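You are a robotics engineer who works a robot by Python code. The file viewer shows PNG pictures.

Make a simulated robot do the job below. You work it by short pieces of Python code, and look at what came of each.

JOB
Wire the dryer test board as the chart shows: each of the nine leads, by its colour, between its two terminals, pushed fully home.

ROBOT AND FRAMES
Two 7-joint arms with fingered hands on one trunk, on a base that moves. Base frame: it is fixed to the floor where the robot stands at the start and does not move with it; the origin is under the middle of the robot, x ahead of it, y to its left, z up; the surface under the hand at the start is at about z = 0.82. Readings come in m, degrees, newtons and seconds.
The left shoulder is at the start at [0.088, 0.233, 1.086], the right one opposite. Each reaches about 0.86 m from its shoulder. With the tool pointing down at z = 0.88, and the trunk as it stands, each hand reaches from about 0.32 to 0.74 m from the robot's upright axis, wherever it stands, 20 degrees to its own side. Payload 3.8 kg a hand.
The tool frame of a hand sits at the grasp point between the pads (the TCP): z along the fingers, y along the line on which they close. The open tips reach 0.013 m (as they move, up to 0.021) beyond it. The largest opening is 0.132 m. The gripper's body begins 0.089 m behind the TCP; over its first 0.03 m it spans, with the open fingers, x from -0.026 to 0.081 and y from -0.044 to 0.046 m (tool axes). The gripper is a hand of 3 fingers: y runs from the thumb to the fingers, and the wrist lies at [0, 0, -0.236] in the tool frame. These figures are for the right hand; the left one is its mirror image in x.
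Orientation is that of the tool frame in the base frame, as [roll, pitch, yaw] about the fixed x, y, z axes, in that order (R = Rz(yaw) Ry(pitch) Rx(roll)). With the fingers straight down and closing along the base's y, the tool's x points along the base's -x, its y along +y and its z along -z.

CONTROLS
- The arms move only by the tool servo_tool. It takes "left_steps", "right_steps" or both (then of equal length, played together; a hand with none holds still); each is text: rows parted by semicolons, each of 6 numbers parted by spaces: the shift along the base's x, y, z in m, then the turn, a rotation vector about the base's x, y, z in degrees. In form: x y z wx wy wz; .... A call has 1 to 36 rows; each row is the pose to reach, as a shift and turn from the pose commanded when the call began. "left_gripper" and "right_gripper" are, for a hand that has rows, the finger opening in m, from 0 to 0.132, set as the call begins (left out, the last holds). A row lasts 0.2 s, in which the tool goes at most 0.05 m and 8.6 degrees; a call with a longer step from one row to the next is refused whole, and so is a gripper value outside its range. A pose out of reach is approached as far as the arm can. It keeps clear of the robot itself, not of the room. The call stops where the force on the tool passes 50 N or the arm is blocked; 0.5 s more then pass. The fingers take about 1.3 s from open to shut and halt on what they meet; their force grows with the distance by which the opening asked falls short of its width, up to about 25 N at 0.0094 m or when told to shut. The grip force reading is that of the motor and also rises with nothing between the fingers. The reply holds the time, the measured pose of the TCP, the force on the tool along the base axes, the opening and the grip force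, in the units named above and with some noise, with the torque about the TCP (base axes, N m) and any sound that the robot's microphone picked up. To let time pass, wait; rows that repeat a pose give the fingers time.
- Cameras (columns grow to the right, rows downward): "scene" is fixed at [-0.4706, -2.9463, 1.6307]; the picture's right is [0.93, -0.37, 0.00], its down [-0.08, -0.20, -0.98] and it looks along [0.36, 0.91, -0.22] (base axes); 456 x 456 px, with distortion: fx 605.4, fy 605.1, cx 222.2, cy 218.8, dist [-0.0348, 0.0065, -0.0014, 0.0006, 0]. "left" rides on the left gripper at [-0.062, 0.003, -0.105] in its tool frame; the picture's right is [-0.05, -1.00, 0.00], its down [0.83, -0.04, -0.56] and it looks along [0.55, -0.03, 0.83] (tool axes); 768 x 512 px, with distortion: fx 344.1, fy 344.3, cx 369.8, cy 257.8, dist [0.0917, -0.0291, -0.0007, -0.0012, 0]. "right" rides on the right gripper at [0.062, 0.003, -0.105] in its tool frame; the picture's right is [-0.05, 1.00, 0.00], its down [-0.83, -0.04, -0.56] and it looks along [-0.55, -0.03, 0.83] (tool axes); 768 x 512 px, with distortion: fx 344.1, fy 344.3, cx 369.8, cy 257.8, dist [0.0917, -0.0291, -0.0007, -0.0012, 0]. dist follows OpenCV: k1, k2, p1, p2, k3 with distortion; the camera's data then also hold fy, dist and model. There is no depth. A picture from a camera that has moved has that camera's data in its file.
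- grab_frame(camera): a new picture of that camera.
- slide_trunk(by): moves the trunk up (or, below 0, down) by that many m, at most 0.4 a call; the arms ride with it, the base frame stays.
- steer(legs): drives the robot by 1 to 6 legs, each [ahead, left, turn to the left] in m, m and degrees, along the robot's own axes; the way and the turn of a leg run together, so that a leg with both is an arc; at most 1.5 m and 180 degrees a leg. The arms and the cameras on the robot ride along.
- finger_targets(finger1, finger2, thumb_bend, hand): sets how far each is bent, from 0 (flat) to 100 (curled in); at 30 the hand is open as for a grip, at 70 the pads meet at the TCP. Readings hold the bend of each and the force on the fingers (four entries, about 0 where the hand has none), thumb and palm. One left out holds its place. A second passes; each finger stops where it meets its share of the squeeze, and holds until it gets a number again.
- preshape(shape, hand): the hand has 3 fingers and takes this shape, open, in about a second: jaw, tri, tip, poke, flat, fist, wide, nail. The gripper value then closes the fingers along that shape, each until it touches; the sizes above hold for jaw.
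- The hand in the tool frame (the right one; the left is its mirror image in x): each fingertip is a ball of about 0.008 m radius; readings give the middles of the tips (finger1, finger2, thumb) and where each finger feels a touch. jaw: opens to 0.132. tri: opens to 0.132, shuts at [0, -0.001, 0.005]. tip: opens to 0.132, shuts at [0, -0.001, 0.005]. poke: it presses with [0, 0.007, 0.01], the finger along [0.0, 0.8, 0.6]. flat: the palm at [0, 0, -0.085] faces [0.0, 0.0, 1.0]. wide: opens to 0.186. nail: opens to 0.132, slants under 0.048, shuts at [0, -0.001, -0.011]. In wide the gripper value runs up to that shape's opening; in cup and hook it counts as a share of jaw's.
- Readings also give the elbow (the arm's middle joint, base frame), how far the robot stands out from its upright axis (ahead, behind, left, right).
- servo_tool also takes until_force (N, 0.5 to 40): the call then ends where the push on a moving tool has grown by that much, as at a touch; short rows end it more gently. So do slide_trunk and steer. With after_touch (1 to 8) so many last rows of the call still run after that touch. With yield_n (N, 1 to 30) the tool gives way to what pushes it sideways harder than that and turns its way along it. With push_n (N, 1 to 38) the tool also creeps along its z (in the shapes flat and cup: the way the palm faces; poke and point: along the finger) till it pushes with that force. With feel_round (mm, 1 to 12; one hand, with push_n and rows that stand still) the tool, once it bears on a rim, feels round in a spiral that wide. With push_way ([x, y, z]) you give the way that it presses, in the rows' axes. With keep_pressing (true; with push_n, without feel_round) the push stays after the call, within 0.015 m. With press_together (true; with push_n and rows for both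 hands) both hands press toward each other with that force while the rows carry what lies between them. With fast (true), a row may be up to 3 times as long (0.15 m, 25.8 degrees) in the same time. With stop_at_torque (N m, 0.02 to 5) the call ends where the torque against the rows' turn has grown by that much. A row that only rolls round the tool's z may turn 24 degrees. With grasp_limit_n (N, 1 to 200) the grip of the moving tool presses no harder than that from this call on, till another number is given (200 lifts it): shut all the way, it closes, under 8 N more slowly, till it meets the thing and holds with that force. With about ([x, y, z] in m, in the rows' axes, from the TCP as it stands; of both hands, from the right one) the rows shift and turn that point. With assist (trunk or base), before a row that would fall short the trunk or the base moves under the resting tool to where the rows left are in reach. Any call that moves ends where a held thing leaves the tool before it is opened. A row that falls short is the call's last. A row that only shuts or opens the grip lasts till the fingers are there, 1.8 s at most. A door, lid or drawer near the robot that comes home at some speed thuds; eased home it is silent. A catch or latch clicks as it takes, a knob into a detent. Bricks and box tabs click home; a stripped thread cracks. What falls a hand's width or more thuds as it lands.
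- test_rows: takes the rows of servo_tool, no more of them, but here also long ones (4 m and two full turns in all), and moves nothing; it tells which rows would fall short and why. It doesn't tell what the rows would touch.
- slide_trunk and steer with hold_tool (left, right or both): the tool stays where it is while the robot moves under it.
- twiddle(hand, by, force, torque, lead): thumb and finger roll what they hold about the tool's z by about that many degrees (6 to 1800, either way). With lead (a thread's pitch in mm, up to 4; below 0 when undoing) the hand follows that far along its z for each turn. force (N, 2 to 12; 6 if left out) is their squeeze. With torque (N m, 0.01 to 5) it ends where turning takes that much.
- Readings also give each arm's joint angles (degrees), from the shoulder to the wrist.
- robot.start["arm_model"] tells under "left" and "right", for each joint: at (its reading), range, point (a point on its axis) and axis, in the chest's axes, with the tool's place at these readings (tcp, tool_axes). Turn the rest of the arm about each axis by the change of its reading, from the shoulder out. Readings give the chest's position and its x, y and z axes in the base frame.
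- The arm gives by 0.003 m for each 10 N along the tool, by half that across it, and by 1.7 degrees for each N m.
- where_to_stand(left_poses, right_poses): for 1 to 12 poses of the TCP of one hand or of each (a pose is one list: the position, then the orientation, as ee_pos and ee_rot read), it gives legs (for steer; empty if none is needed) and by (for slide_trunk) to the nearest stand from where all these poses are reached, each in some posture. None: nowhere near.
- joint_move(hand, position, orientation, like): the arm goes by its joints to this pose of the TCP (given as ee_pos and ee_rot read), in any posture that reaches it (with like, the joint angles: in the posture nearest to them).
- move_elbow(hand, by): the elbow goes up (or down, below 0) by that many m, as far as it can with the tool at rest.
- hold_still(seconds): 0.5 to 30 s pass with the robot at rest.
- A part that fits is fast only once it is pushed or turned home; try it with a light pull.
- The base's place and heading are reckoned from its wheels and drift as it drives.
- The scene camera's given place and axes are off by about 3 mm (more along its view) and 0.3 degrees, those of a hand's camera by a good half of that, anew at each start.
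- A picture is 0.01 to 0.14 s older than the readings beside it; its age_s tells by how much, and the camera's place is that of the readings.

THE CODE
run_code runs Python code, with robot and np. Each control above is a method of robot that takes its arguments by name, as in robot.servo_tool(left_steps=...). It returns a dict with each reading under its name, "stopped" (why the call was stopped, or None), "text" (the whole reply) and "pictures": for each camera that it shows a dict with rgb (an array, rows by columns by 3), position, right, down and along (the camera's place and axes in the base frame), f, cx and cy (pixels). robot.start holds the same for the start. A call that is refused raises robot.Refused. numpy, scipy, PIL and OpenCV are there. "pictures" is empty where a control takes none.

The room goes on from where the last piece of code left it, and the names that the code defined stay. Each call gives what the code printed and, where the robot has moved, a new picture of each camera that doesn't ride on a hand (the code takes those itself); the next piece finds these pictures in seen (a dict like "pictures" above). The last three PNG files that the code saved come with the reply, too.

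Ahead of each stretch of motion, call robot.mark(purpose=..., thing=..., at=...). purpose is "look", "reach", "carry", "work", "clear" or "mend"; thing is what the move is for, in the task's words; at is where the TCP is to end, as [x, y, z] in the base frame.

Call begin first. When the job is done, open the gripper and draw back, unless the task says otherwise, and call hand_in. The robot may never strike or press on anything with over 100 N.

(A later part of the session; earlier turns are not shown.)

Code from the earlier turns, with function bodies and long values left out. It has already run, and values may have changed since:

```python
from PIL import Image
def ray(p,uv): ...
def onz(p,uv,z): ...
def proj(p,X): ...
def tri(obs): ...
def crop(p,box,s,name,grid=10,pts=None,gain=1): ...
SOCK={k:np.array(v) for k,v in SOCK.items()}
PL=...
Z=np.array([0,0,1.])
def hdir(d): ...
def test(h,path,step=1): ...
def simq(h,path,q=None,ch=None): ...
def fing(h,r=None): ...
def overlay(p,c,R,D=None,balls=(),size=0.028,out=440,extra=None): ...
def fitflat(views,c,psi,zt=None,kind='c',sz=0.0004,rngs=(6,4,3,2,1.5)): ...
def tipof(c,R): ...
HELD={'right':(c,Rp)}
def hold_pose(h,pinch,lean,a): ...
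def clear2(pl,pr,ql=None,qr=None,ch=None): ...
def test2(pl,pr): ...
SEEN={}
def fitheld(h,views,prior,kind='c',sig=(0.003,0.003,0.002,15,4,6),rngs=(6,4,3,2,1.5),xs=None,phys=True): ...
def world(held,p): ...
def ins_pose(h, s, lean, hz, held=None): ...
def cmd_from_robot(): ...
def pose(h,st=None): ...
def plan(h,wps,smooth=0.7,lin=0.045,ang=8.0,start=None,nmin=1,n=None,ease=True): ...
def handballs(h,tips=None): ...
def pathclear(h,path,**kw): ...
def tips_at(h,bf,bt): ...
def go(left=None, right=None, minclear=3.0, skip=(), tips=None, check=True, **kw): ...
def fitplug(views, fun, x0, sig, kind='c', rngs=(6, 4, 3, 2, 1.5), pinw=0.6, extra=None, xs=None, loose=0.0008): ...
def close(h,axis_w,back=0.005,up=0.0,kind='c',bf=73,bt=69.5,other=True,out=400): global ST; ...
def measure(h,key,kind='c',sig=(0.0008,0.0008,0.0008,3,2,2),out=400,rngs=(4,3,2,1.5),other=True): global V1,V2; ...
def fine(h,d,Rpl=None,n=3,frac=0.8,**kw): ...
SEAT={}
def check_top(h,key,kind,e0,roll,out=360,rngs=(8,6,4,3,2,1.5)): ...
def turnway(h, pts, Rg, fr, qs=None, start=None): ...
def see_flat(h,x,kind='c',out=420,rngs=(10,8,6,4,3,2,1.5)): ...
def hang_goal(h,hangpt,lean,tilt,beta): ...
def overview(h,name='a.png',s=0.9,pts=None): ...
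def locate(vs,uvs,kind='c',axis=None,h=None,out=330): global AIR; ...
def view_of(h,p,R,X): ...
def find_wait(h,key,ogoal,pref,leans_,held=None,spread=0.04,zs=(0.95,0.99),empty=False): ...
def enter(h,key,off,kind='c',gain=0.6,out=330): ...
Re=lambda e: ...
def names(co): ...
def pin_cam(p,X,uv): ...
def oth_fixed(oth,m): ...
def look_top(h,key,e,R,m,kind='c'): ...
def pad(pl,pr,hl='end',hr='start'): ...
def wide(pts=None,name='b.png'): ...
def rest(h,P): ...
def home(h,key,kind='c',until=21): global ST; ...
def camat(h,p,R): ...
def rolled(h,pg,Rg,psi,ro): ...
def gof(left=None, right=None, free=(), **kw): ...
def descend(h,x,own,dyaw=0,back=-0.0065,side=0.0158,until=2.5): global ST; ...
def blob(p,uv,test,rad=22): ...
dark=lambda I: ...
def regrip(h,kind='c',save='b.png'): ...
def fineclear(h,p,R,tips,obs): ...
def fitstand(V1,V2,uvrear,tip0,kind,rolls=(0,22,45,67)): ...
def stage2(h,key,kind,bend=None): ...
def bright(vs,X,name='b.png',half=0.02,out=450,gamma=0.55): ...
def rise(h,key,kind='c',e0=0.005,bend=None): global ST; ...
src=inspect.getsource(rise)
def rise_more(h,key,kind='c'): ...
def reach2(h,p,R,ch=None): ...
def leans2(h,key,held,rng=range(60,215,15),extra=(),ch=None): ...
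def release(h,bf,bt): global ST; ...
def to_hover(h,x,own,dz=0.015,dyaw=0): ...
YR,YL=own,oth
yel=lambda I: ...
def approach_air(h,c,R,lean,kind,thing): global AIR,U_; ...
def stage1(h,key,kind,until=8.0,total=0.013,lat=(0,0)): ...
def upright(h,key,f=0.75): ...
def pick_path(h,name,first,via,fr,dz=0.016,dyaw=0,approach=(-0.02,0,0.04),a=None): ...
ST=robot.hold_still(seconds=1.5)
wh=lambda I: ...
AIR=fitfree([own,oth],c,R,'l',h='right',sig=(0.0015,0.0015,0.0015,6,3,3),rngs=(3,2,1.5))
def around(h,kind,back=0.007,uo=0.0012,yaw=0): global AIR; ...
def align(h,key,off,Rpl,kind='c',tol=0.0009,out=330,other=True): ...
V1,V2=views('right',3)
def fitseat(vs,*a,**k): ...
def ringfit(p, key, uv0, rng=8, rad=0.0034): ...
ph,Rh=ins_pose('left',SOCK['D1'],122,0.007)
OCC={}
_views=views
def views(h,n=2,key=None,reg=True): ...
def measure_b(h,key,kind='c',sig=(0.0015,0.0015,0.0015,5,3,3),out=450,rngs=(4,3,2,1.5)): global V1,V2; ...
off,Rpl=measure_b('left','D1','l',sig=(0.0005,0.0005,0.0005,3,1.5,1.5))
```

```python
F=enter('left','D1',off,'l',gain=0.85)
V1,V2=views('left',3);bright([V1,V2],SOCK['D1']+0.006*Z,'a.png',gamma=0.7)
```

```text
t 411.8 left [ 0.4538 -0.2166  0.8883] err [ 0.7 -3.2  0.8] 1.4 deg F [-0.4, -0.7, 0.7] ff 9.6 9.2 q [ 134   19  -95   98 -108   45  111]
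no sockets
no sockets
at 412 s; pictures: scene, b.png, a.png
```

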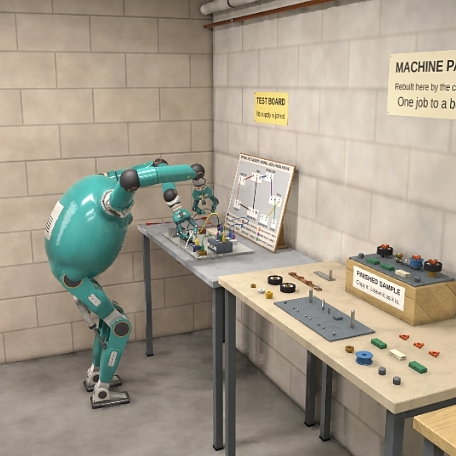

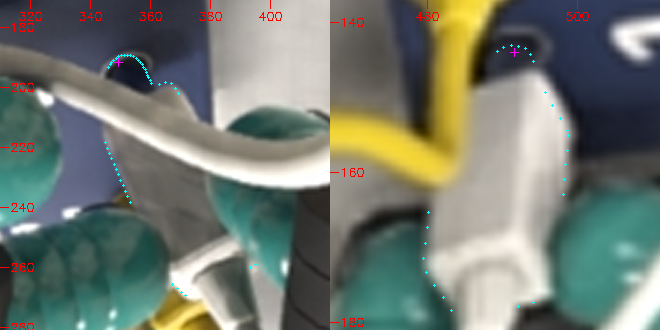

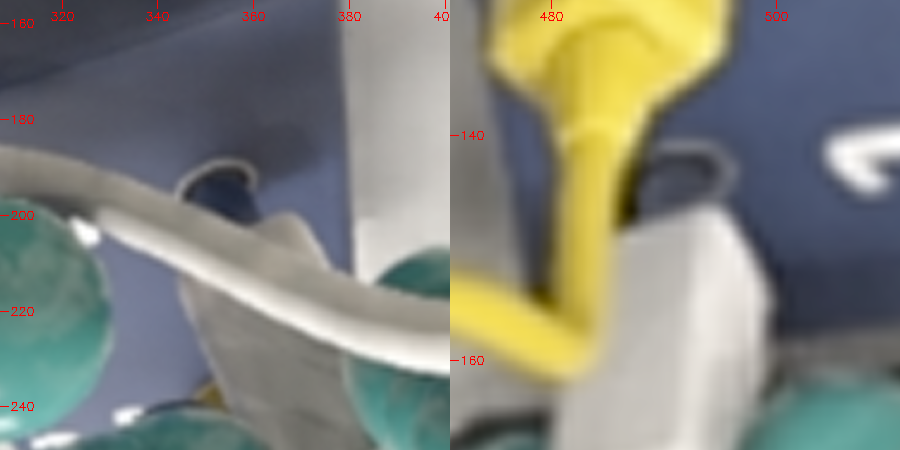

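```python
RING=[None]
_views2=views
def views(h,n=2,key=None,reg=True):
    vs=list(_views2(h,n,key,reg))
    if RING[0]:
        for i,p in enumerate(vs):
            u0=proj(p,SOCK[RING[0]])
            if not(15<u0[0]<753 and 15<u0[1]<497):continue
            uv,s_=ringfit(p,RING[0],u0,rng=8 if i==0 else 3)
            if s_>(130 if i==0 else 70):
                q=pin_cam(p,SOCK[RING[0]],uv);m_=q['position']-p['position'];q['tool']=(p['tool'][0]+m_,p['tool'][1]);q['obs']={RING[0]:s_}
                if i==0:q['balls']=[(b+m_,r_) for b,r_ in p['balls']];SEEN[h]=q['tool']
                vs[i]=q
            print('ring',p['hand'],(uv-u0).round(1),round(s_))
    return tuple(vs)
RING[0]='D1';OCC['left']=[([(320,198),(340,205),(360,216),(380,225),(400,229)],13)]
e,c,R=stage1('left','D1','l',7.5,total=0.015);fing('left')
```

```text
t 413.5 pressed 6.0 mm F [-1.1, -0.3, 0.1] ff [0.0, 9.9, 0.1, 0.1, 9.0, 0.0] []
no sockets
cam shift [-0.7 -0.  -0.2]
ring left [ 1.8 -0.2] 184
cam shift [-0.4 -1.7 -1.8]
ring right [-0.5  3. ] 113
['D1'] ['D1'] kin depth [-0.6 -0.8 -6.9] True
D1 pin showing 3.4 mm axis [-0.     0.013 -1.   ] roll 109 xy [ 0.7 -1.5] rms 0.87
left tips mm [[-12.8, 18.4, -10.7], [12.5, 4.7, 1.9], [0.4, -15.7, 7.3]] bend [69.0, 72.0, 70.0] ff [0.0, 9.9, 0.1, 0.1, 9.0, 0.0] gap 0.0249 F [-1.1, -0.3, 0.1]
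at 413 s; pictures: scene, a.png
```

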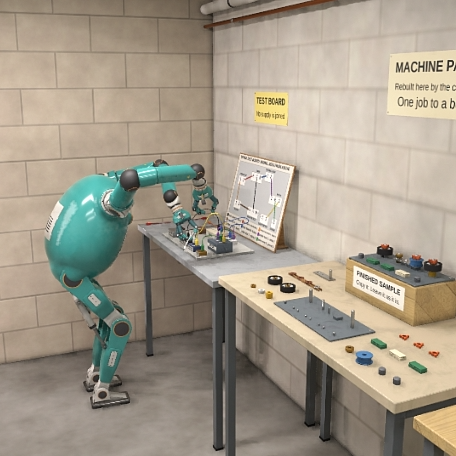

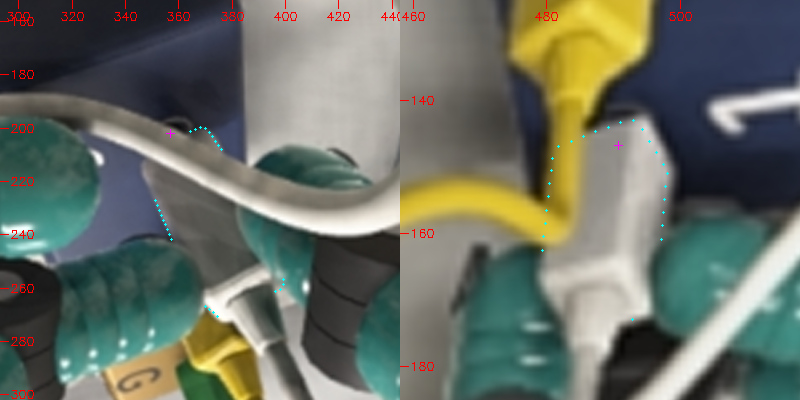

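```python
def views(h,n=2,key=None,reg=True):
    vs=list(_views2(h,n,key,reg))
    if RING[0]:
        p=vs[0];u0=proj(p,SOCK[RING[0]]);uv,s_=ringfit(p,RING[0],u0,rng=7);print('ring',(uv-u0).round(1),round(s_))
        if s_>130:
            q=pin_cam(p,SOCK[RING[0]],uv);m_=q['position']-p['position'];q['tool']=(p['tool'][0]+m_,p['tool'][1]);q['obs']={RING[0]:s_}
            q['balls']=[(b+m_,r_) for b,r_ in p['balls']];SEEN[h]=q['tool'];vs[0]=q
    return tuple(vs)
e,c,R,own=SEAT['left'];SEAT['left']=(0.0045,c,R,own);upright('left','D1',0.5);OCC['left']=[];RING[0]=None
e,c,R,o=stage2('left','D1','l',bend=(66.5,63))
V1,V2=views('left',3);bright([V1,V2],SOCK['D1']+0.018*Z,'b.png',half=0.032,gamma=0.8)
```

```text
after opening ff [0.1, 0.0, 0.1, 0.0, 0.1, 0.1] [69.0, 66.0, 63.0]
rise by [ 5.5 -5.4 19. ] skew -1.9 -> -1.9
no sockets
D1 pin showing 7.2 mm axis [-0.022  0.025 -0.999] roll 107 xy [ 0.8 -0.7] rms 0.65
tips over the shoulder by [-0.9  1.7  9.6]
no sockets
at 416 s; pictures: scene, a.png, b.png
```

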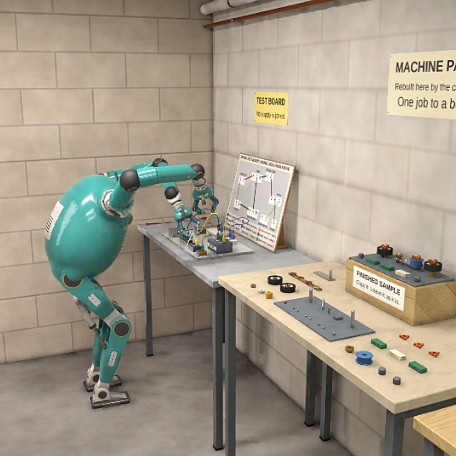

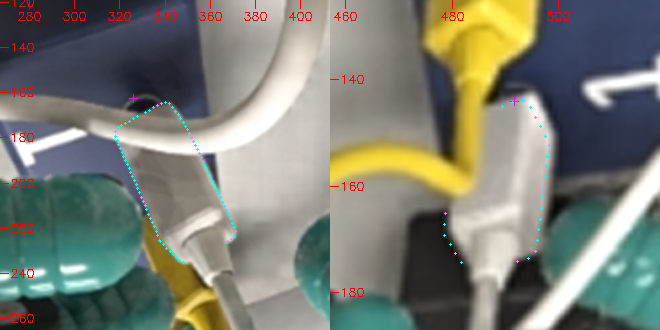

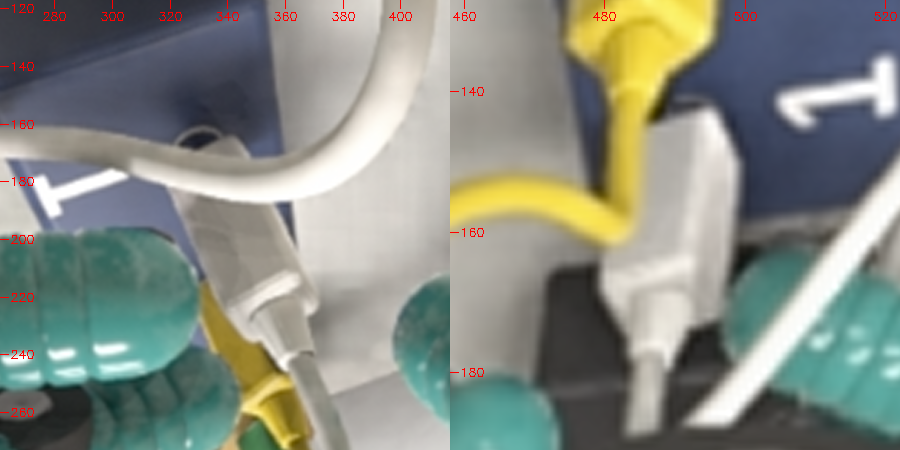

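```python
RING[0]='D1';OCC['left']=[([(310,174),(330,178),(350,181),(365,180)],9)]
e,c,R,o=check_top('left','D1','l',0.0045,107,out=400,rngs=(5,4,3,2,1.5))
```

```text
no sockets
ring [3.8 5. ] 314
cam shift [-0.8  1.5 -1.8]
D1 pin showing 5.4 mm axis [-0.016  0.006 -1.   ] roll 108 xy [0.1 0.3] rms 0.63
tips over the shoulder by [-0.9  1.5  9.6]
at 416 s; pictures: a.png
```

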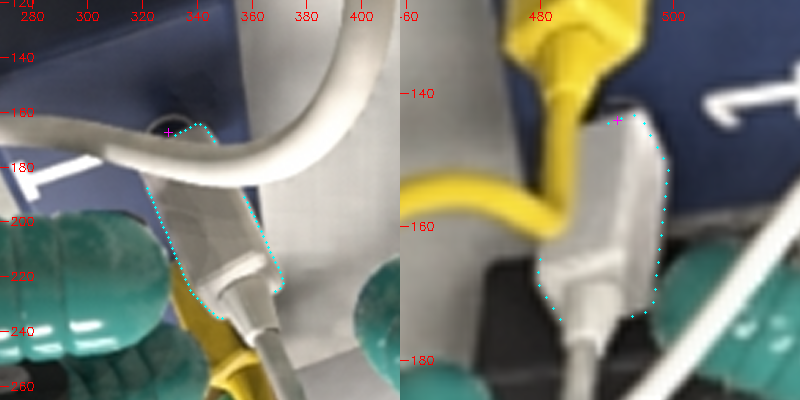

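```python
OCC['left']=[([(310,170),(330,174),(350,177),(365,176)],11)]
e,c,R,o=rise_more('left','D1','l')
if np.linalg.norm(o[:2])<0.0022 and o[2]>0.0100 and R[2,0]<-0.997:
    RING[0]=None;r=home('left','D1','l')
```

```text
no sockets
ring [4.  2.8] 255
cam shift [-1.2  0.9 -1.2]
D1 pin showing 5.4 mm axis [-0.     0.004 -1.   ] roll 110 xy [0.3 0.3] rms 0.70
tips over the shoulder by [ 0.4  0.2 12.5]
t 420.0 pressed 8.8 mm F [1.5, 0.0, 7.0] ff [0.0, 7.6, 0.0, 0.0, 4.1, 0.1] ['heard: snap']
left tips mm [[-12.8, 18.4, -10.7], [11.9, 6.2, 4.7], [-0.2, -7.2, 1.8]] bend [69.0, 71.0, 71.0] ff [0.0, 7.6, 0.0, 0.0, 4.1, 0.1] gap 0.0154 F [1.5, 0.0, 7.0]
stopped in row 10 (left hand): the force on the tool changed by as much as was asked; the commanded pose now lies on the row's line, as far along as the tool got
no sockets
D1 pin showing 0.5 mm axis [-0.003 -0.006 -1.   ] roll 115 xy [ 0.1 -1.6] rms 0.81
at 420 s; pictures: scene, a.png
```

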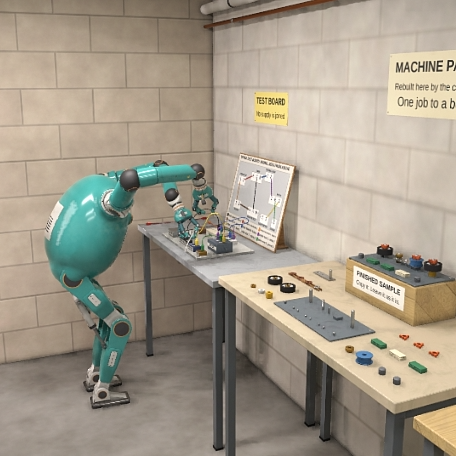

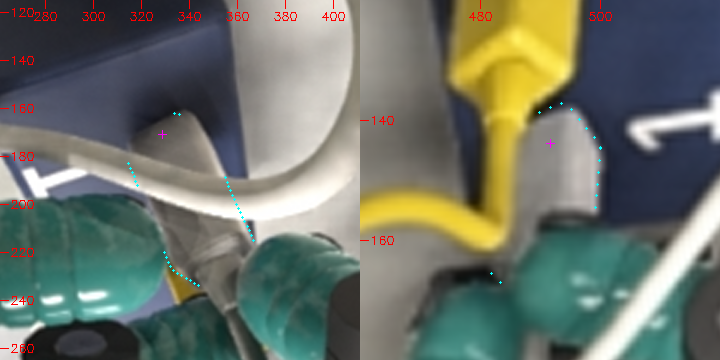

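```python
OCC.clear();V1,V2=views('left',3)
Image.fromarray(np.hstack([crop(V1,(150,0,500,400),1.7,None,grid=50),crop(V2,(400,30,630,293),680/263,None,grid=50)])).save('a.png')
for a_,b_ in (((343,347),(486,192)),((262,268),(545,115)),((248,200),(560,95))):print(tri([(V1,a_),(V2,b_)]))
tp,TR=V1['tool'];C,r_,nm=handballs('left',np.array(ST['left_fingertips']));print([(n,(tp+TR@c_).round(3).tolist()) for c_,n in zip(C,nm) if n in('f1','f2')][::2])
```

```text
no sockets
(array([ 0.4505, -0.2448,  0.9237]), [array([22.499 , -6.0293]), array([11.5126, -1.3819])])
(array([ 0.4198, -0.264 ,  0.8718]), [array([ 1.2342, -0.5094]), array([0.8709, 0.0041])])
(array([ 0.4165, -0.2551,  0.8409]), [array([-13.9933,   5.1216]), array([-9.5932,  0.5364])])
[('f1', [0.444, -0.208, 0.889]), ('f1', [0.43, -0.204, 0.888]), ('f1', [0.418, -0.198, 0.891]), ('f1', [0.406, -0.19, 0.9]), ('f1', [0.403, -0.181, 0.915]), ('f1', [0.408, -0.171, 0.936]), ('f2', [0.448, -0.234, 0.896]), ('f2', [0.437, -0.227, 0.902]), ('f2', [0.423, -0.219, 0.91]), ('f2', [0.408, -0.21, 0.918]), ('f2', [0.406, -0.199, 0.938])]
at 420 s; pictures: a.png
```

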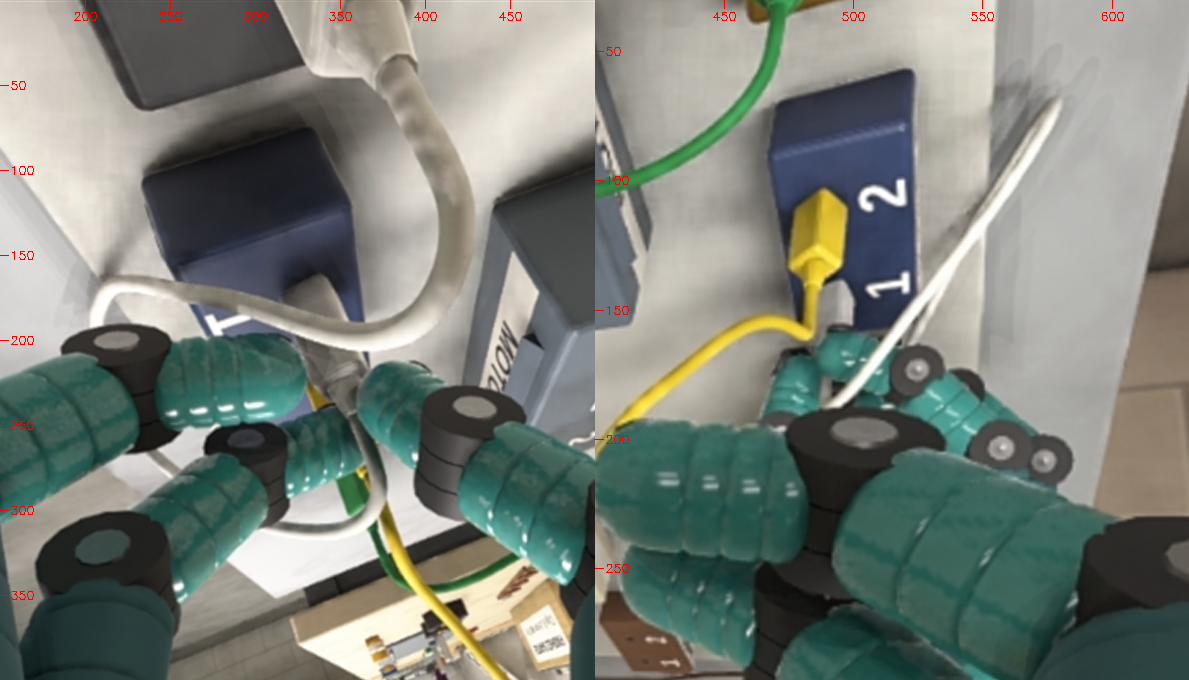

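```python
robot.mark(purpose='clear',thing='white plug in door 1',at=[float(v) for v in pose('left')[0]+0.03*Z])
release('left',64,66.8)
p0,Rq=pose('left')
W,pg=pick_path('left','redB',p0+0.024*hdir(130)+0.025*Z,[[0.43,-0.185,1.02],[0.46,-0.05,1.09],[0.58,0.23,1.05],[0.68,0.39,0.96]],[0.05,0.3,0.65,0.9],dz=0.02)
pl=plan('left',W,smooth=0.6,ang=8.3);n=len(pl)
s_=simq('left',pl);print(n,s_,pathclear('left',pl[1:],tips=tips_at('left',64,67)),clear2(pl,[pose('right')]*n).min(),test('left',pl[:36]).split('\n')[0]);assert s_['margin']>8
robot.mark(purpose='reach',thing='red lead, first plug',at=[float(v) for v in pg])
r=gof(left=pl,free=('left',),minclear=2)
x,own=see_flat('left',np.array(PL['redB']),'c')
crop(own,(0,0,768,512),1,'b.png',grid=100);
```

```text
left tips mm [[-12.8, 18.4, -10.7], [11.5, 17.9, 4.7], [-0.2, -15.9, 4.0]] bend [69.0, 64.0, 66.0] ff [0.0, 0.0, 0.1, 0.0, 0.0, 0.1] gap 0.0238 F [0.5, -0.4, 0.2]
24 {'q': array([  85.,   81.,  -71.,   93., -145.,   37.,  -46.]), 'err': np.float64(0.0), 'margin': 12, 'endm': 19, 'dq': 11, 'elbow': array([0.29, 0.54, 1.08])} (20.4, 'table', 'thnail', 22) 0.16 every row is in reach
t 426.9 left [0.7445 0.4156 0.8575] err [-0.7 -4.5 -2. ] 2.3 deg F [-0.6, -0.3, 0.4] ff 0.0 0.0 q [ 111   80 -107   93 -147   32  -29]
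plug [0.7486 0.4229 3.0173 0.8288] rms 0.45
balls in plug frame [array([-1.2, 15.1, 25.6]), array([ -5. , -20. ,  22.7])]
at 427 s; pictures: scene, a.png, b.png
```

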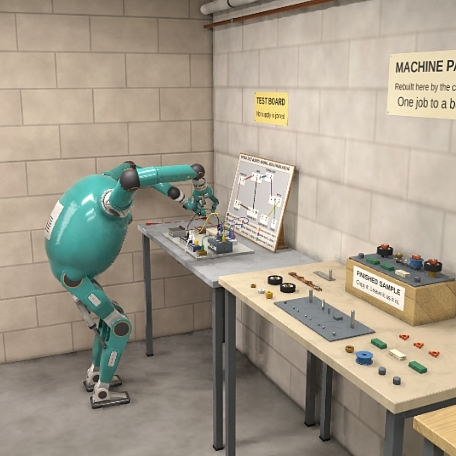

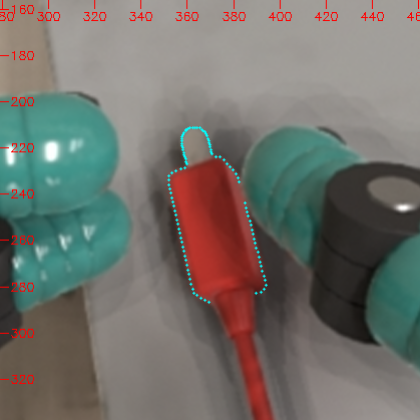

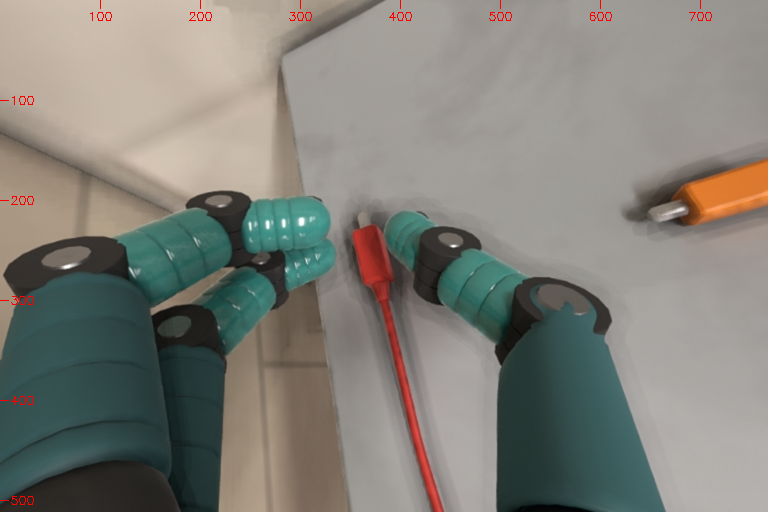

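```python
xx=fitflat([(own,own['balls'])],onz(own,np.array([730,188]),0.83),91,x[3]-0.0055,'c',sz=0.0005,rngs=(10,8,6,4,3,2,1.5));XO=xx
r=descend('left',x,own,side=0.0168,back=-0.0068,dyaw=2)
x,own=see_flat('left',x,'c',rngs=(5,4,3,2,1.5))
```

```text
plug [ 0.7352  0.3037 91.9599  0.829 ] rms 0.33
lateral [-3.8  3.1  0. ] to go 18.9 [[ -1.8  15.2  25.6]
 [ -4.5 -20.1  22.7]]
down 20.5 F [-0.2, 0.0, 3.3] ff [0.0, 0.0, 0.0, 0.1, 2.8, 0.0] touch [None, None, [0.0046, -0.0179, 0.0149]]
plug [0.7488 0.4218 3.578  0.8282] rms 0.42
balls in plug frame [array([-3.9, 17.7,  7.5]), array([ -5.7, -17.6,   4.1])]
at 429 s; pictures: scene, a.png
```

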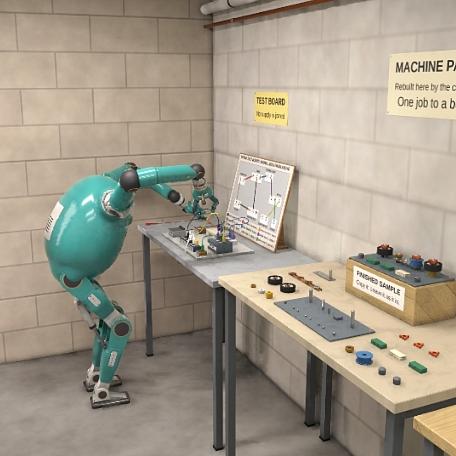

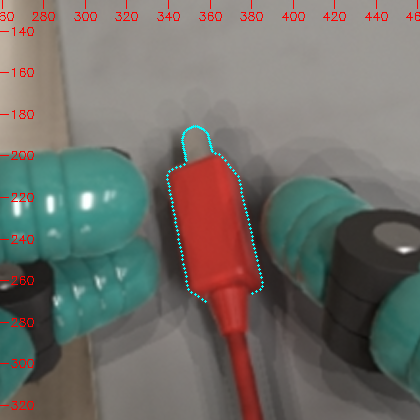

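```python
PL['orB']=(0.737,0.301,91.5)
close('left',hdir(x[2]),back=0.005,up=0.004,kind='c',other=False,bt=70)
HP=np.array([0.535,0.235,0.902]);p0,Rq=pose('left')
pH=np.array([0.52,0.285,1.177]);_,RH=hang_goal('left',HP,135,18,14)
W=turnway('left',[p0+[0,0,0.02],[0.68,0.41,0.93],[0.54,0.36,1.06],pH+[0.0,0.01,-0.055],pH],RH,[0,0.15,0.6,1,1])
pR,RR=hold_pose('right',[0.475,0.135,0.985],-125,62);p1,_=pose('right')
WR=turnway('right',[p1+[-0.01,0.04,0.03],[0.46,-0.18,1.10],[0.46,-0.04,1.09],pR+[0,-0.04,0.03],pR],RR,[0.05,0.3,0.6,0.9,1])
pl=plan('left',W,smooth=0.6,ang=7.3);pr=plan('right',WR,smooth=0.6,n=len(pl))
print(len(pl),len(pr),(-RH@HELD['left'][1][:,0]).round(2),simq('left',pl),simq('right',pr),clear2(pl,pr).min(),pathclear('left',pl[1:],skip=('table',)),pathclear('right',pr),test2(pl,pr))
```

```text
left tips mm [[-12.8, 18.4, -10.7], [12.3, 9.1, 4.1], [-0.4, -11.2, 4.7]] bend [69.0, 70.0, 69.0] ff [0.0, 8.9, 0.1, 0.0, 8.4, 0.0] gap 0.0209 F [-0.6, 0.6, 2.3]
no sockets
left held: d [ 2.2 -1.  -1.2] [-1.2  1.2 -2.7] rms 0.38 balls [[-7.9, 12.5, 5.3], [-6.8, -11.4, 4.8]] axis [ 0.99   0.136 -0.023]
finger clearance ([6.4, 12.2, 11.1], 76)
23 23 [-0.04 -0.18  0.98] {'q': array([128.,  91., -54., 105., -71.,  95.,  66.]), 'err': np.float64(0.0), 'margin': 13, 'endm': 20, 'dq': 7, 'elbow': array([0.26, 0.53, 1.21])} {'q': array([122.,  43., -67., 113.,  85., -76., -72.]), 'err': np.float64(0.0), 'margin': 18, 'endm': 31, 'dq': 7, 'elbow': array([ 0.43, -0.26,  1.16])} 0.167 (221.5, 'board', 'th', 0) (103.1, 'coil', 'thnail', 22) every row is in reach
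at 431 s; pictures: scene, a.png
```

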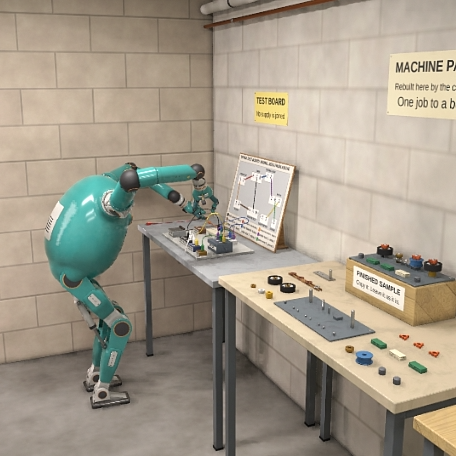

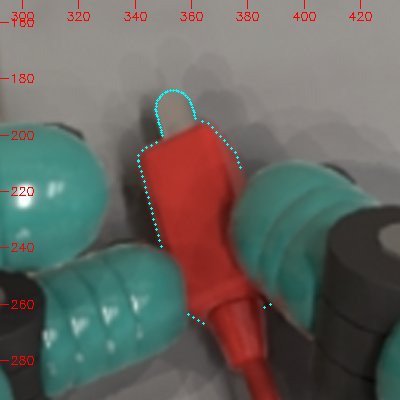

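```python
robot.mark(purpose='carry',thing='red lead',at=[float(v) for v in pH])
r=go(pl,pr,skip=('table',))
ST=robot.hold_still(seconds=3.5)
own,oth=overview('right',pts=HP)
```

```text
t 435.5 left [0.5224 0.2782 1.177 ] err [ 2.4 -6.8  0. ] 2.5 deg F [0.4, 0.9, 0.4] ff 8.6 8.6 q [147  94 -79 106 -66  85  64]
t 435.5 right [0.4752 0.1307 0.9841] err [ 2.4  2.8 -2.6] 1.8 deg F [-0.1, -1.0, -0.2] ff 0.0 0.0 q [114  39 -58 114  78 -84 -73]
no sockets
at 439 s; pictures: scene, a.png
```

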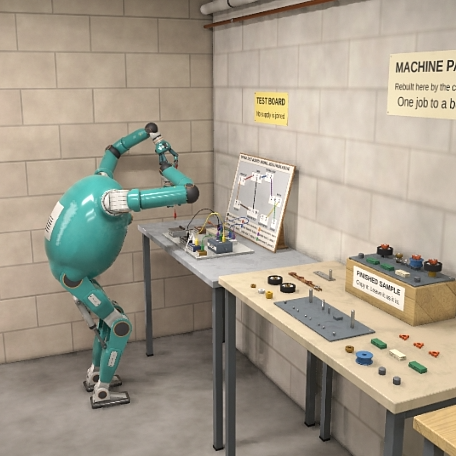

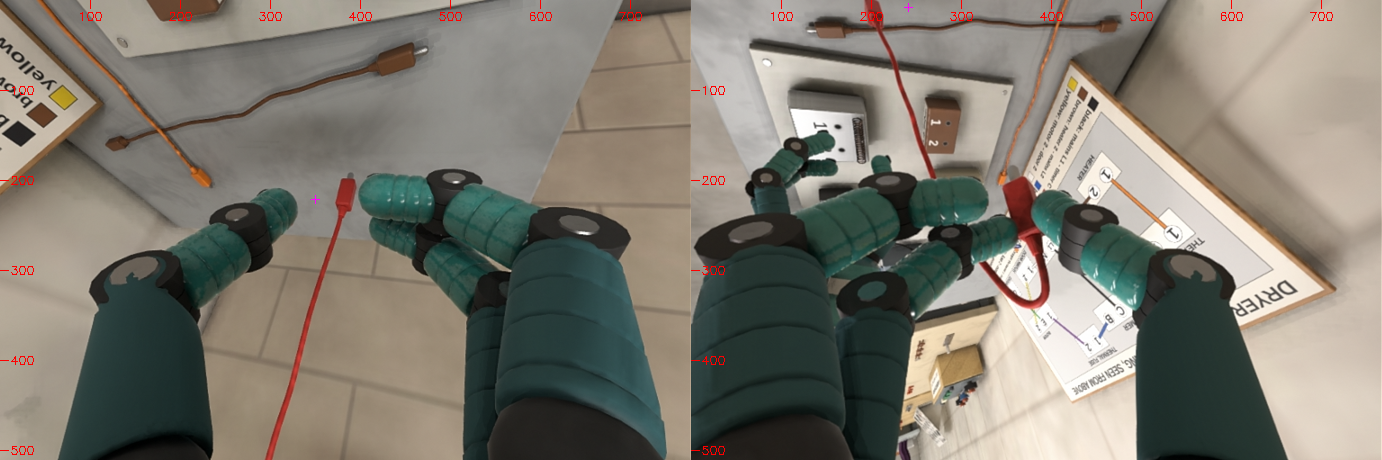

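```python
CMD=cmd_from_robot()
c,R=locate([own,oth],[(385,216),(203,13)],'c')
```

```text
tri [0.5058 0.2251 0.9035] [-1.4  0.  -1.4 -0.7]
plug [0.5052 0.2245 0.9038] axis [ 0.017  0.012 -1.   ] faces [(89, 0.41), (14, 0.81), (59, 1.07)]
at 439 s; pictures: scene, a.png
```

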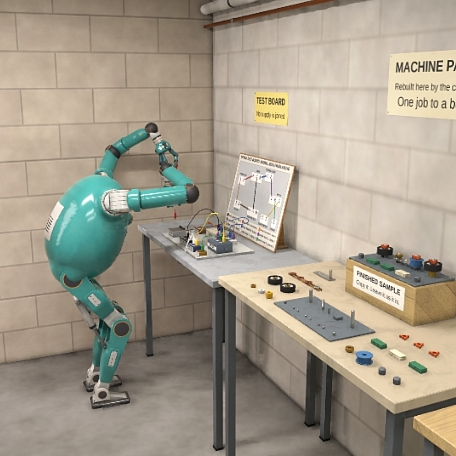

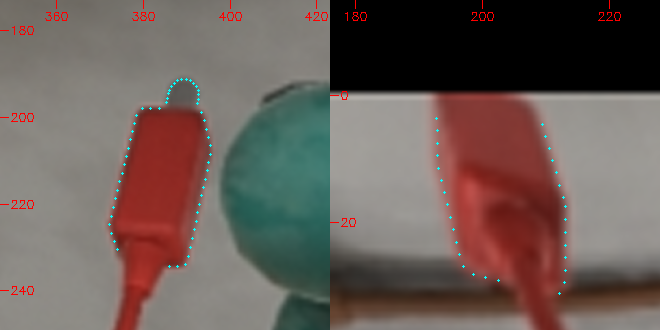

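```python
THV=[oth,YL]
own,oth=approach_air('right',c,R,-98,'c','red lead, hanging plug')
```

```text
-97.99958665221102 {'q': array([ 111.,   25.,  -64.,   83.,   91.,  -72., -124.]), 'err': np.float64(0.0), 'margin': 32, 'endm': 43, 'dq': 11, 'elbow': array([ 0.44, -0.18,  1.07])} 0.114 [(72.9, 'table', 'f2nail'), (79.1, 'coil', 'f1')]
t 441.0 right [0.5018 0.1856 0.9227] err [-0.6 -0.6  1.8] 0.1 deg F [0.4, 0.4, 0.0] ff 0.0 0.0 q [ 108   29  -59   90   89  -76 -122]
no sockets
free plug [0.5083 0.2232 0.9031] moved [ 3.  -1.3 -0.7] [ 0.9 -0.4 -1.1] rms 0.42
pinch - plug centre (along, n, u) mm [-19.7   3.9  33.4]
at 441 s; pictures: scene, a.png
```

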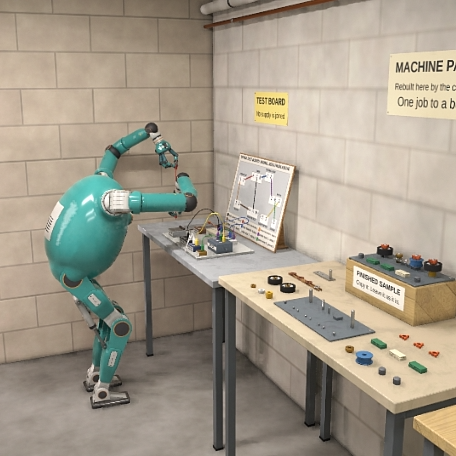

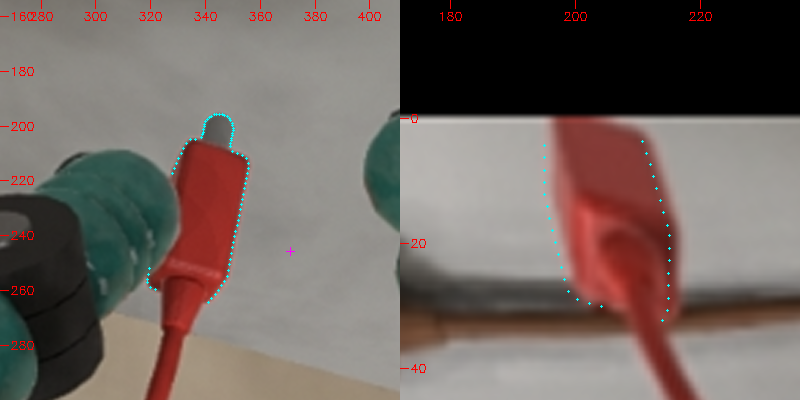

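```python
own,oth=around('right','c',back=0.008,uo=0.002)
```

```text
[ 0.0084  0.0298 -0.0118]
t 442.3 right [0.5098 0.2157 0.9092] err [-1.  -0.3  0.1] 0.3 deg F [0.8, -0.4, -0.1] ff 0.0 0.0 q [ 109   23  -60   82   87  -75 -125]
no sockets
watching camera shifted [ 0.2  0.5 -0.2] score 0.40 54
free plug [0.5088 0.2237 0.9018] moved [ 0.6  0.5 -1.4] [ 0.8 -0.  -0.8] rms 0.43
pinch - plug centre (along, n, u) mm [-6.8 -0.7  1.4]
at 442 s; pictures: scene, a.png
```

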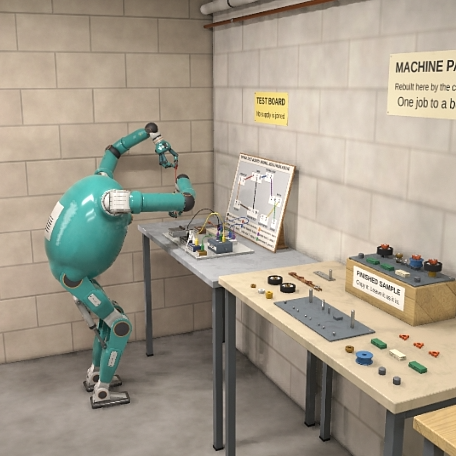

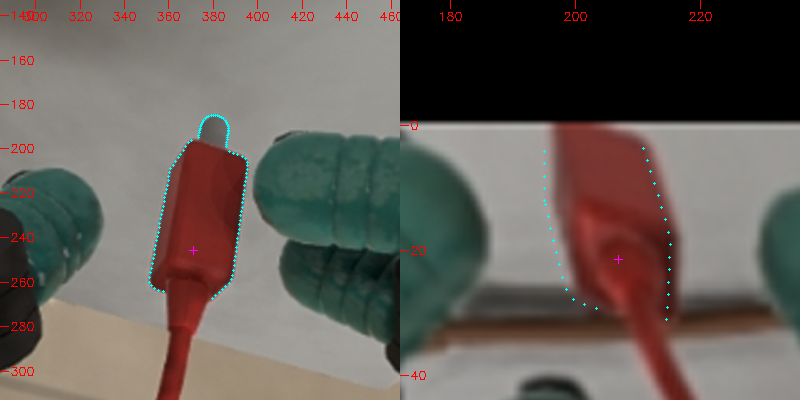

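```python
close('right',AIR[1][:,0],back=0.007,up=0.001,kind='c',other=False)
regrip('left','c')
leans2('left','TA',HELD['left'],range(75,150,10));leans2('right','S2',HELD['right'],range(105,200,15),extra=('TA',))
ph,Rh=ins_pose('left',SOCK['TA'],112,0.007)
pw,Rw=find_wait('right','TA',(ph,Rh),(0.57,-0.13),[-140,-150,-130],zs=(1.05,1.07),spread=0.02)
p0,_=pose('left');p1,_=pose('right')
WR=turnway('right',[p1+[0,-0.03,0.07],[0.52,0.05,1.07],pw+[-0.01,0.05,0.02],pw],Rw,[0,0.5,0.9,1])
WL=turnway('left',[[0.56,0.22,1.16],[0.63,0.06,1.06],ph+[0,0.005,0.06],ph],Rh,[0.2,0.8,1,1])
pr=plan('right',WR,smooth=0.6,lin=0.04);pl=plan('left',WL,smooth=0.6,lin=0.04);print(len(pl),len(pr));pl=[pose('left')]*3+pl;pl,pr=pad(pl,pr,'end','end')
dist=[np.linalg.norm(a[0]-b[0]) for a,b in zip(pl,pr)]
print(len(pl),np.round(dist,2),clear2(pl,pr),simq('left',pl),simq('right',pr),pathclear('left',pl),pathclear('right',pr),test2(pl,pr))
```

```text
right tips mm [[11.6, 16.0, -10.0], [-12.2, 7.7, 4.8], [-0.1, -12.4, 5.8]] bend [70.0, 70.0, 70.0] ff [0.1, 13.1, 0.0, 0.0, 13.1, 0.1] gap 0.0196 F [-0.5, -0.5, 0.1]
no sockets
right held: d [-2.2 -0.7  1.9] [1.8 0.5 0.9] rms 0.38 balls [[-5.0, -11.0, -0.6], [-4.6, 12.5, -1.3]] axis [-0.093 -0.005 -0.996]
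finger clearance ([8.2, 9.3, 8.9], 87)
left held: d [-1.  -1.8 -0.4] [ 1.3 -3.4 -0.1] rms 0.45 balls [[-7.2, 12.2, 5.6], [-6.2, -11.7, 4.2]] axis [ 0.013  0.189 -0.982]
finger clearance ([2.5, 11.5, 10.5], 68)
l TA |  | 75:37/15 85:46/17 95:53/19 105:59/21 115:58/19 125:53/16 135:49/14 145:46/11
r S2 | TA | -105:35/34 -120:47/35 -135:43/32 -150:41/30 -165:41/32 -180:35/35 -195:31/35
wait [ 0.57 -0.13  1.05] -140 sees True [381. 131.] margin 28 clear 0.136 apart 0.21
14 14
17 [0.26 0.23 0.22 0.2  0.18 0.16 0.15 0.15 0.15 0.16 0.17 0.17 0.18 0.19 0.2  0.21 0.22] [0.119 0.115 0.119 0.118 0.112 0.106 0.105 0.104 0.104 0.11  0.121 0.125 0.123 0.126 0.13  0.135 0.136] {'q': array([110.,  45., -73.,  84., -85.,  52.,  54.]), 'err': np.float64(0.0), 'margin': 26, 'endm': 60, 'dq': 5, 'elbow': array([0.43, 0.36, 1.09])} {'q': array([ 116.,   80.,  -56.,  108.,  102.,  -83., -104.]), 'err': np.float64(0.0), 'margin': 29, 'endm': 32, 'dq': 5, 'elbow': array([ 0.32, -0.44,  1.18])} (20.6, 'plugTC', 'f2nail', 16) (84.5, 'coil', 'f1', 0) every row is in reach
at 444 s; pictures: scene, a.png, b.png
```

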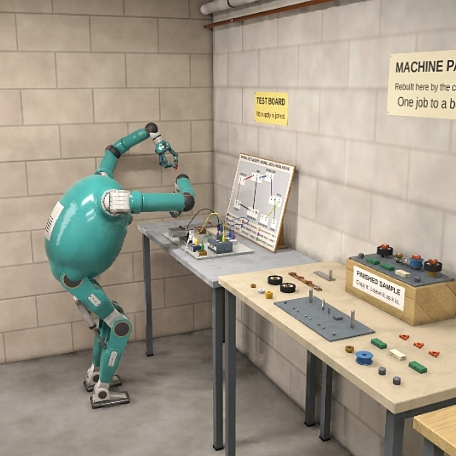

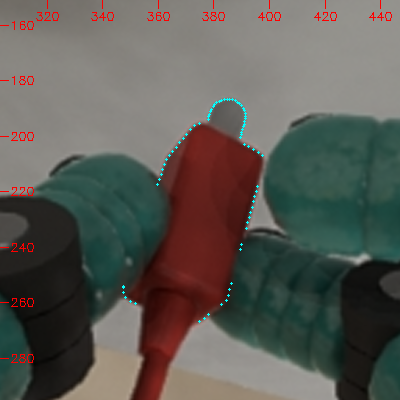

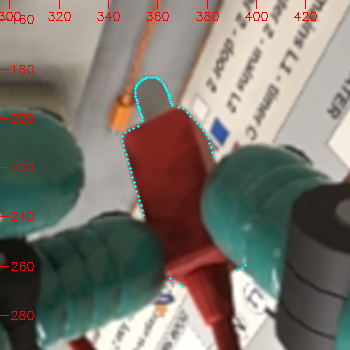

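```python
robot.mark(purpose='carry',thing='red lead to timer A',at=[float(v) for v in ph])
r=go(pl,pr)
off,Rpl=measure('left','TA','c',sig=(0.0015,0.0015,0.002,5,4,4),rngs=(6,4,3,2,1.5));wide(np.array([SOCK[k] for k in ('TA','S1','S2','H1','H2')]))
```

```text
t 447.5 left [ 0.6457 -0.0293  0.907 ] err [ 2.1 -0.6 -1.3] 0.4 deg F [-0.3, -0.6, 0.2] ff 8.7 8.7 q [118  46 -86  83 -74  44  51]
t 447.5 right [ 0.5657 -0.1363  1.0819] err [-0.2 -0.   2.9] 0.2 deg F [-0.3, -0.2, 0.1] ff 14.4 14.4 q [ 109   76  -44  107   98  -90 -103]
left held: d [-0.1  0.3 -0.4] [-2.4  1.4 -0. ] rms 0.50 balls [[-7.3, 11.7, 6.3], [-6.2, -12.1, 3.9]] axis [ 0.006 -0.024 -1.   ]
tip - socket mm [ 1.8  -0.78  4.7 ] tilt 1.4 sees socket [True, True] shift [ 0.1 -0.4 -0.2]
at 448 s; pictures: scene, a.png, b.png
```

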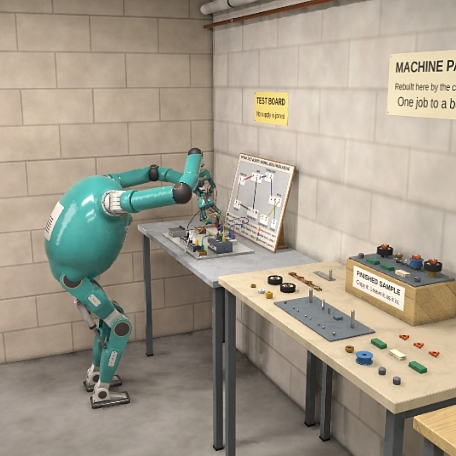

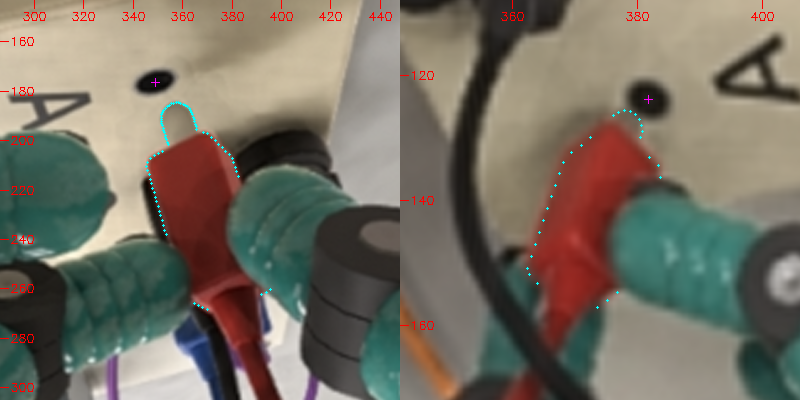

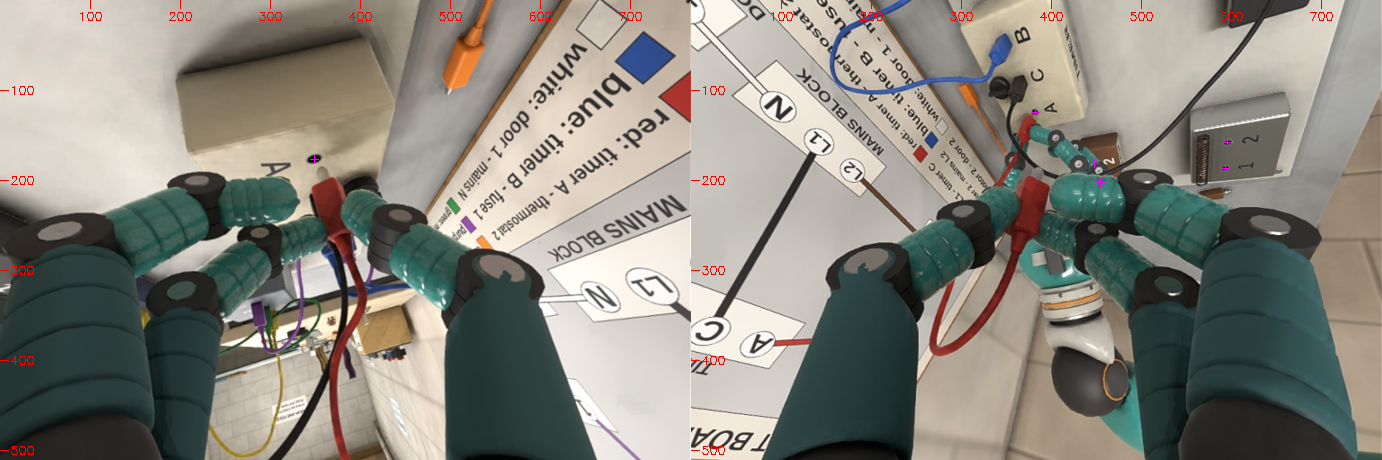

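```python
robot.mark(purpose='work',thing='red plug into timer A',at=[float(v) for v in ph-0.017*Z])
off,Rpl=align('left','TA',off,Rpl,'c',tol=0.0012)
if np.linalg.norm(off[:2])<0.0016:
    F=enter('left','TA',off,'c')
```

```text
left held: d [-0.1 -0.1 -0. ] [ 1.5 -0.2  0.2] rms 0.49 balls [[-7.2, 12.0, 6.0], [-6.2, -11.9, 4.3]] axis [ 0.003 -0.022 -1.   ]
tip - socket mm [-1.18  1.43  3.59] tilt 1.3 sees socket [True, True] shift [ 0.  -0.3 -0.2]
left held: d [-0.   0.1  0. ] [-0.  -0.1 -0.3] rms 0.57 balls [[-7.2, 11.9, 6.0], [-6.1, -12.0, 4.2]] axis [ 0.006 -0.018 -1.   ]
tip - socket mm [-0.63  0.34  2.56] tilt 1.1 sees socket [True, True] shift [ 0.9 -0.4  0.2]
t 450.0 left [ 0.6447 -0.0281  0.8989] err [1.7 1.  1.3] 0.3 deg F [-0.5, 0.8, 2.6] ff 9.5 9.5 q [118  47 -87  84 -75  43  52]
no sockets
at 450 s; pictures: scene, a.png, b.png
```

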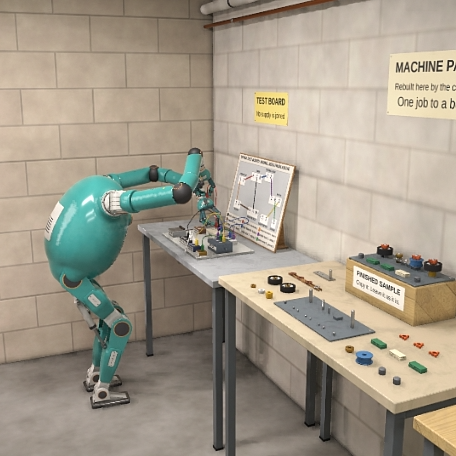

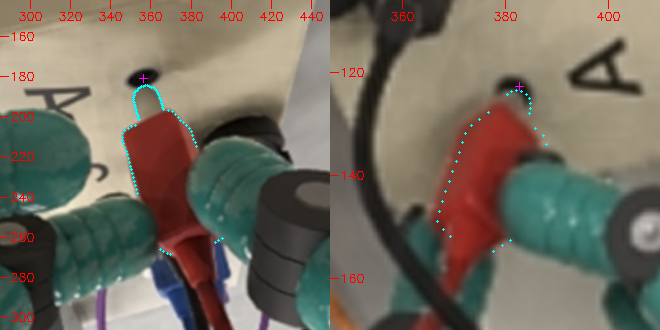

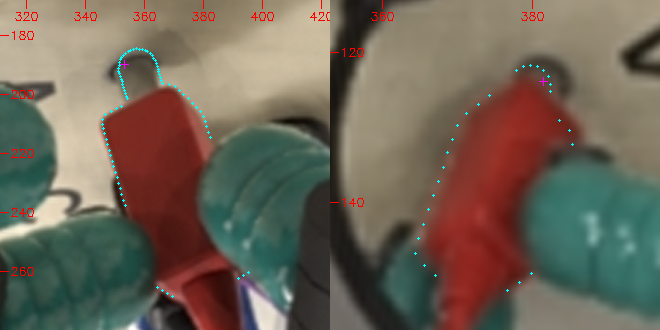

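```python
e,c,R=stage1('left','TA','c',7.0,total=0.014,lat=0.0005*hdir(202)[:2]);fing('left')
```

```text
t 452.0 pressed 4.1 mm F [0.8, 0.4, 0.8] ff [0.0, 9.5, 0.1, 0.0, 9.8, 0.0] []
no sockets
[] ['H1', 'H2'] kin depth [-0.3  0.4 -5. ] True
TA pin showing 6.1 mm axis [ 0.006 -0.049 -0.999] roll 112 xy [ 0.6 -0.9] rms 0.58
left tips mm [[-12.8, 18.4, -10.7], [11.2, 6.1, 2.1], [-0.6, -15.1, 4.5]] bend [69.0, 72.0, 66.0] ff [0.0, 9.5, 0.1, 0.0, 9.8, 0.0] gap 0.0238 F [0.8, 0.4, 0.8]
at 452 s; pictures: scene, a.png
```

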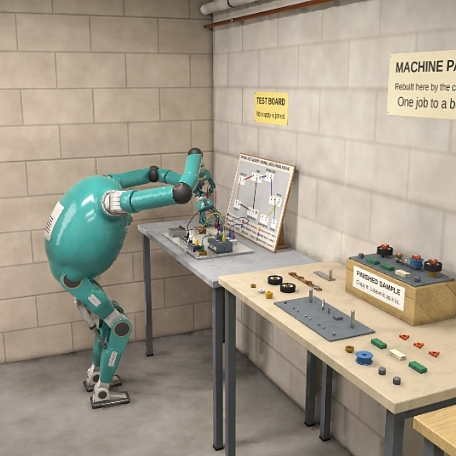

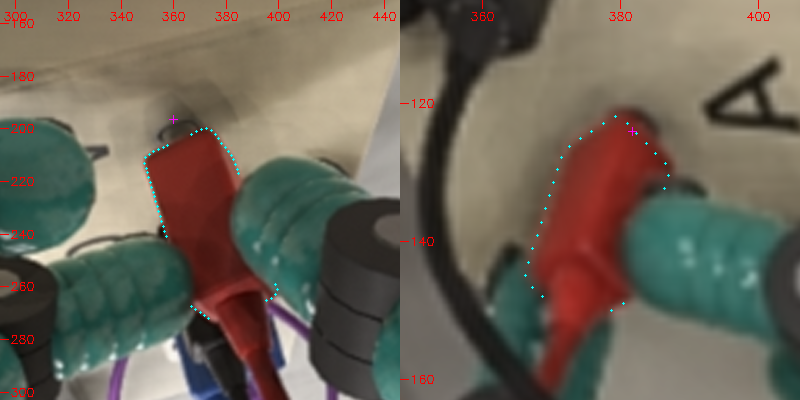

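```python
exec(src.replace('abs(skew)>7','abs(skew)>11').replace('+0.0103-','+0.0122-'))
e,c,R,own=SEAT['left'];SEAT['left']=(0.0048,c,R,own)
e,c,R,o=stage2('left','TA','c',bend=(66.5,63.5))
```

```text
after opening ff [0.0, 0.0, 0.0, 0.0, 0.0, 0.1] [69.0, 65.0, 61.0]
rise by [ 5.7 -4.8 20.9] skew 6.0 -> 6.0
no sockets
TA pin showing 5.7 mm axis [-0.008 -0.018 -1.   ] roll 113 xy [ 0.4 -0.6] rms 0.63
tips over the shoulder by [-0.8  0.5  9.8]
at 454 s; pictures: scene, a.png
```

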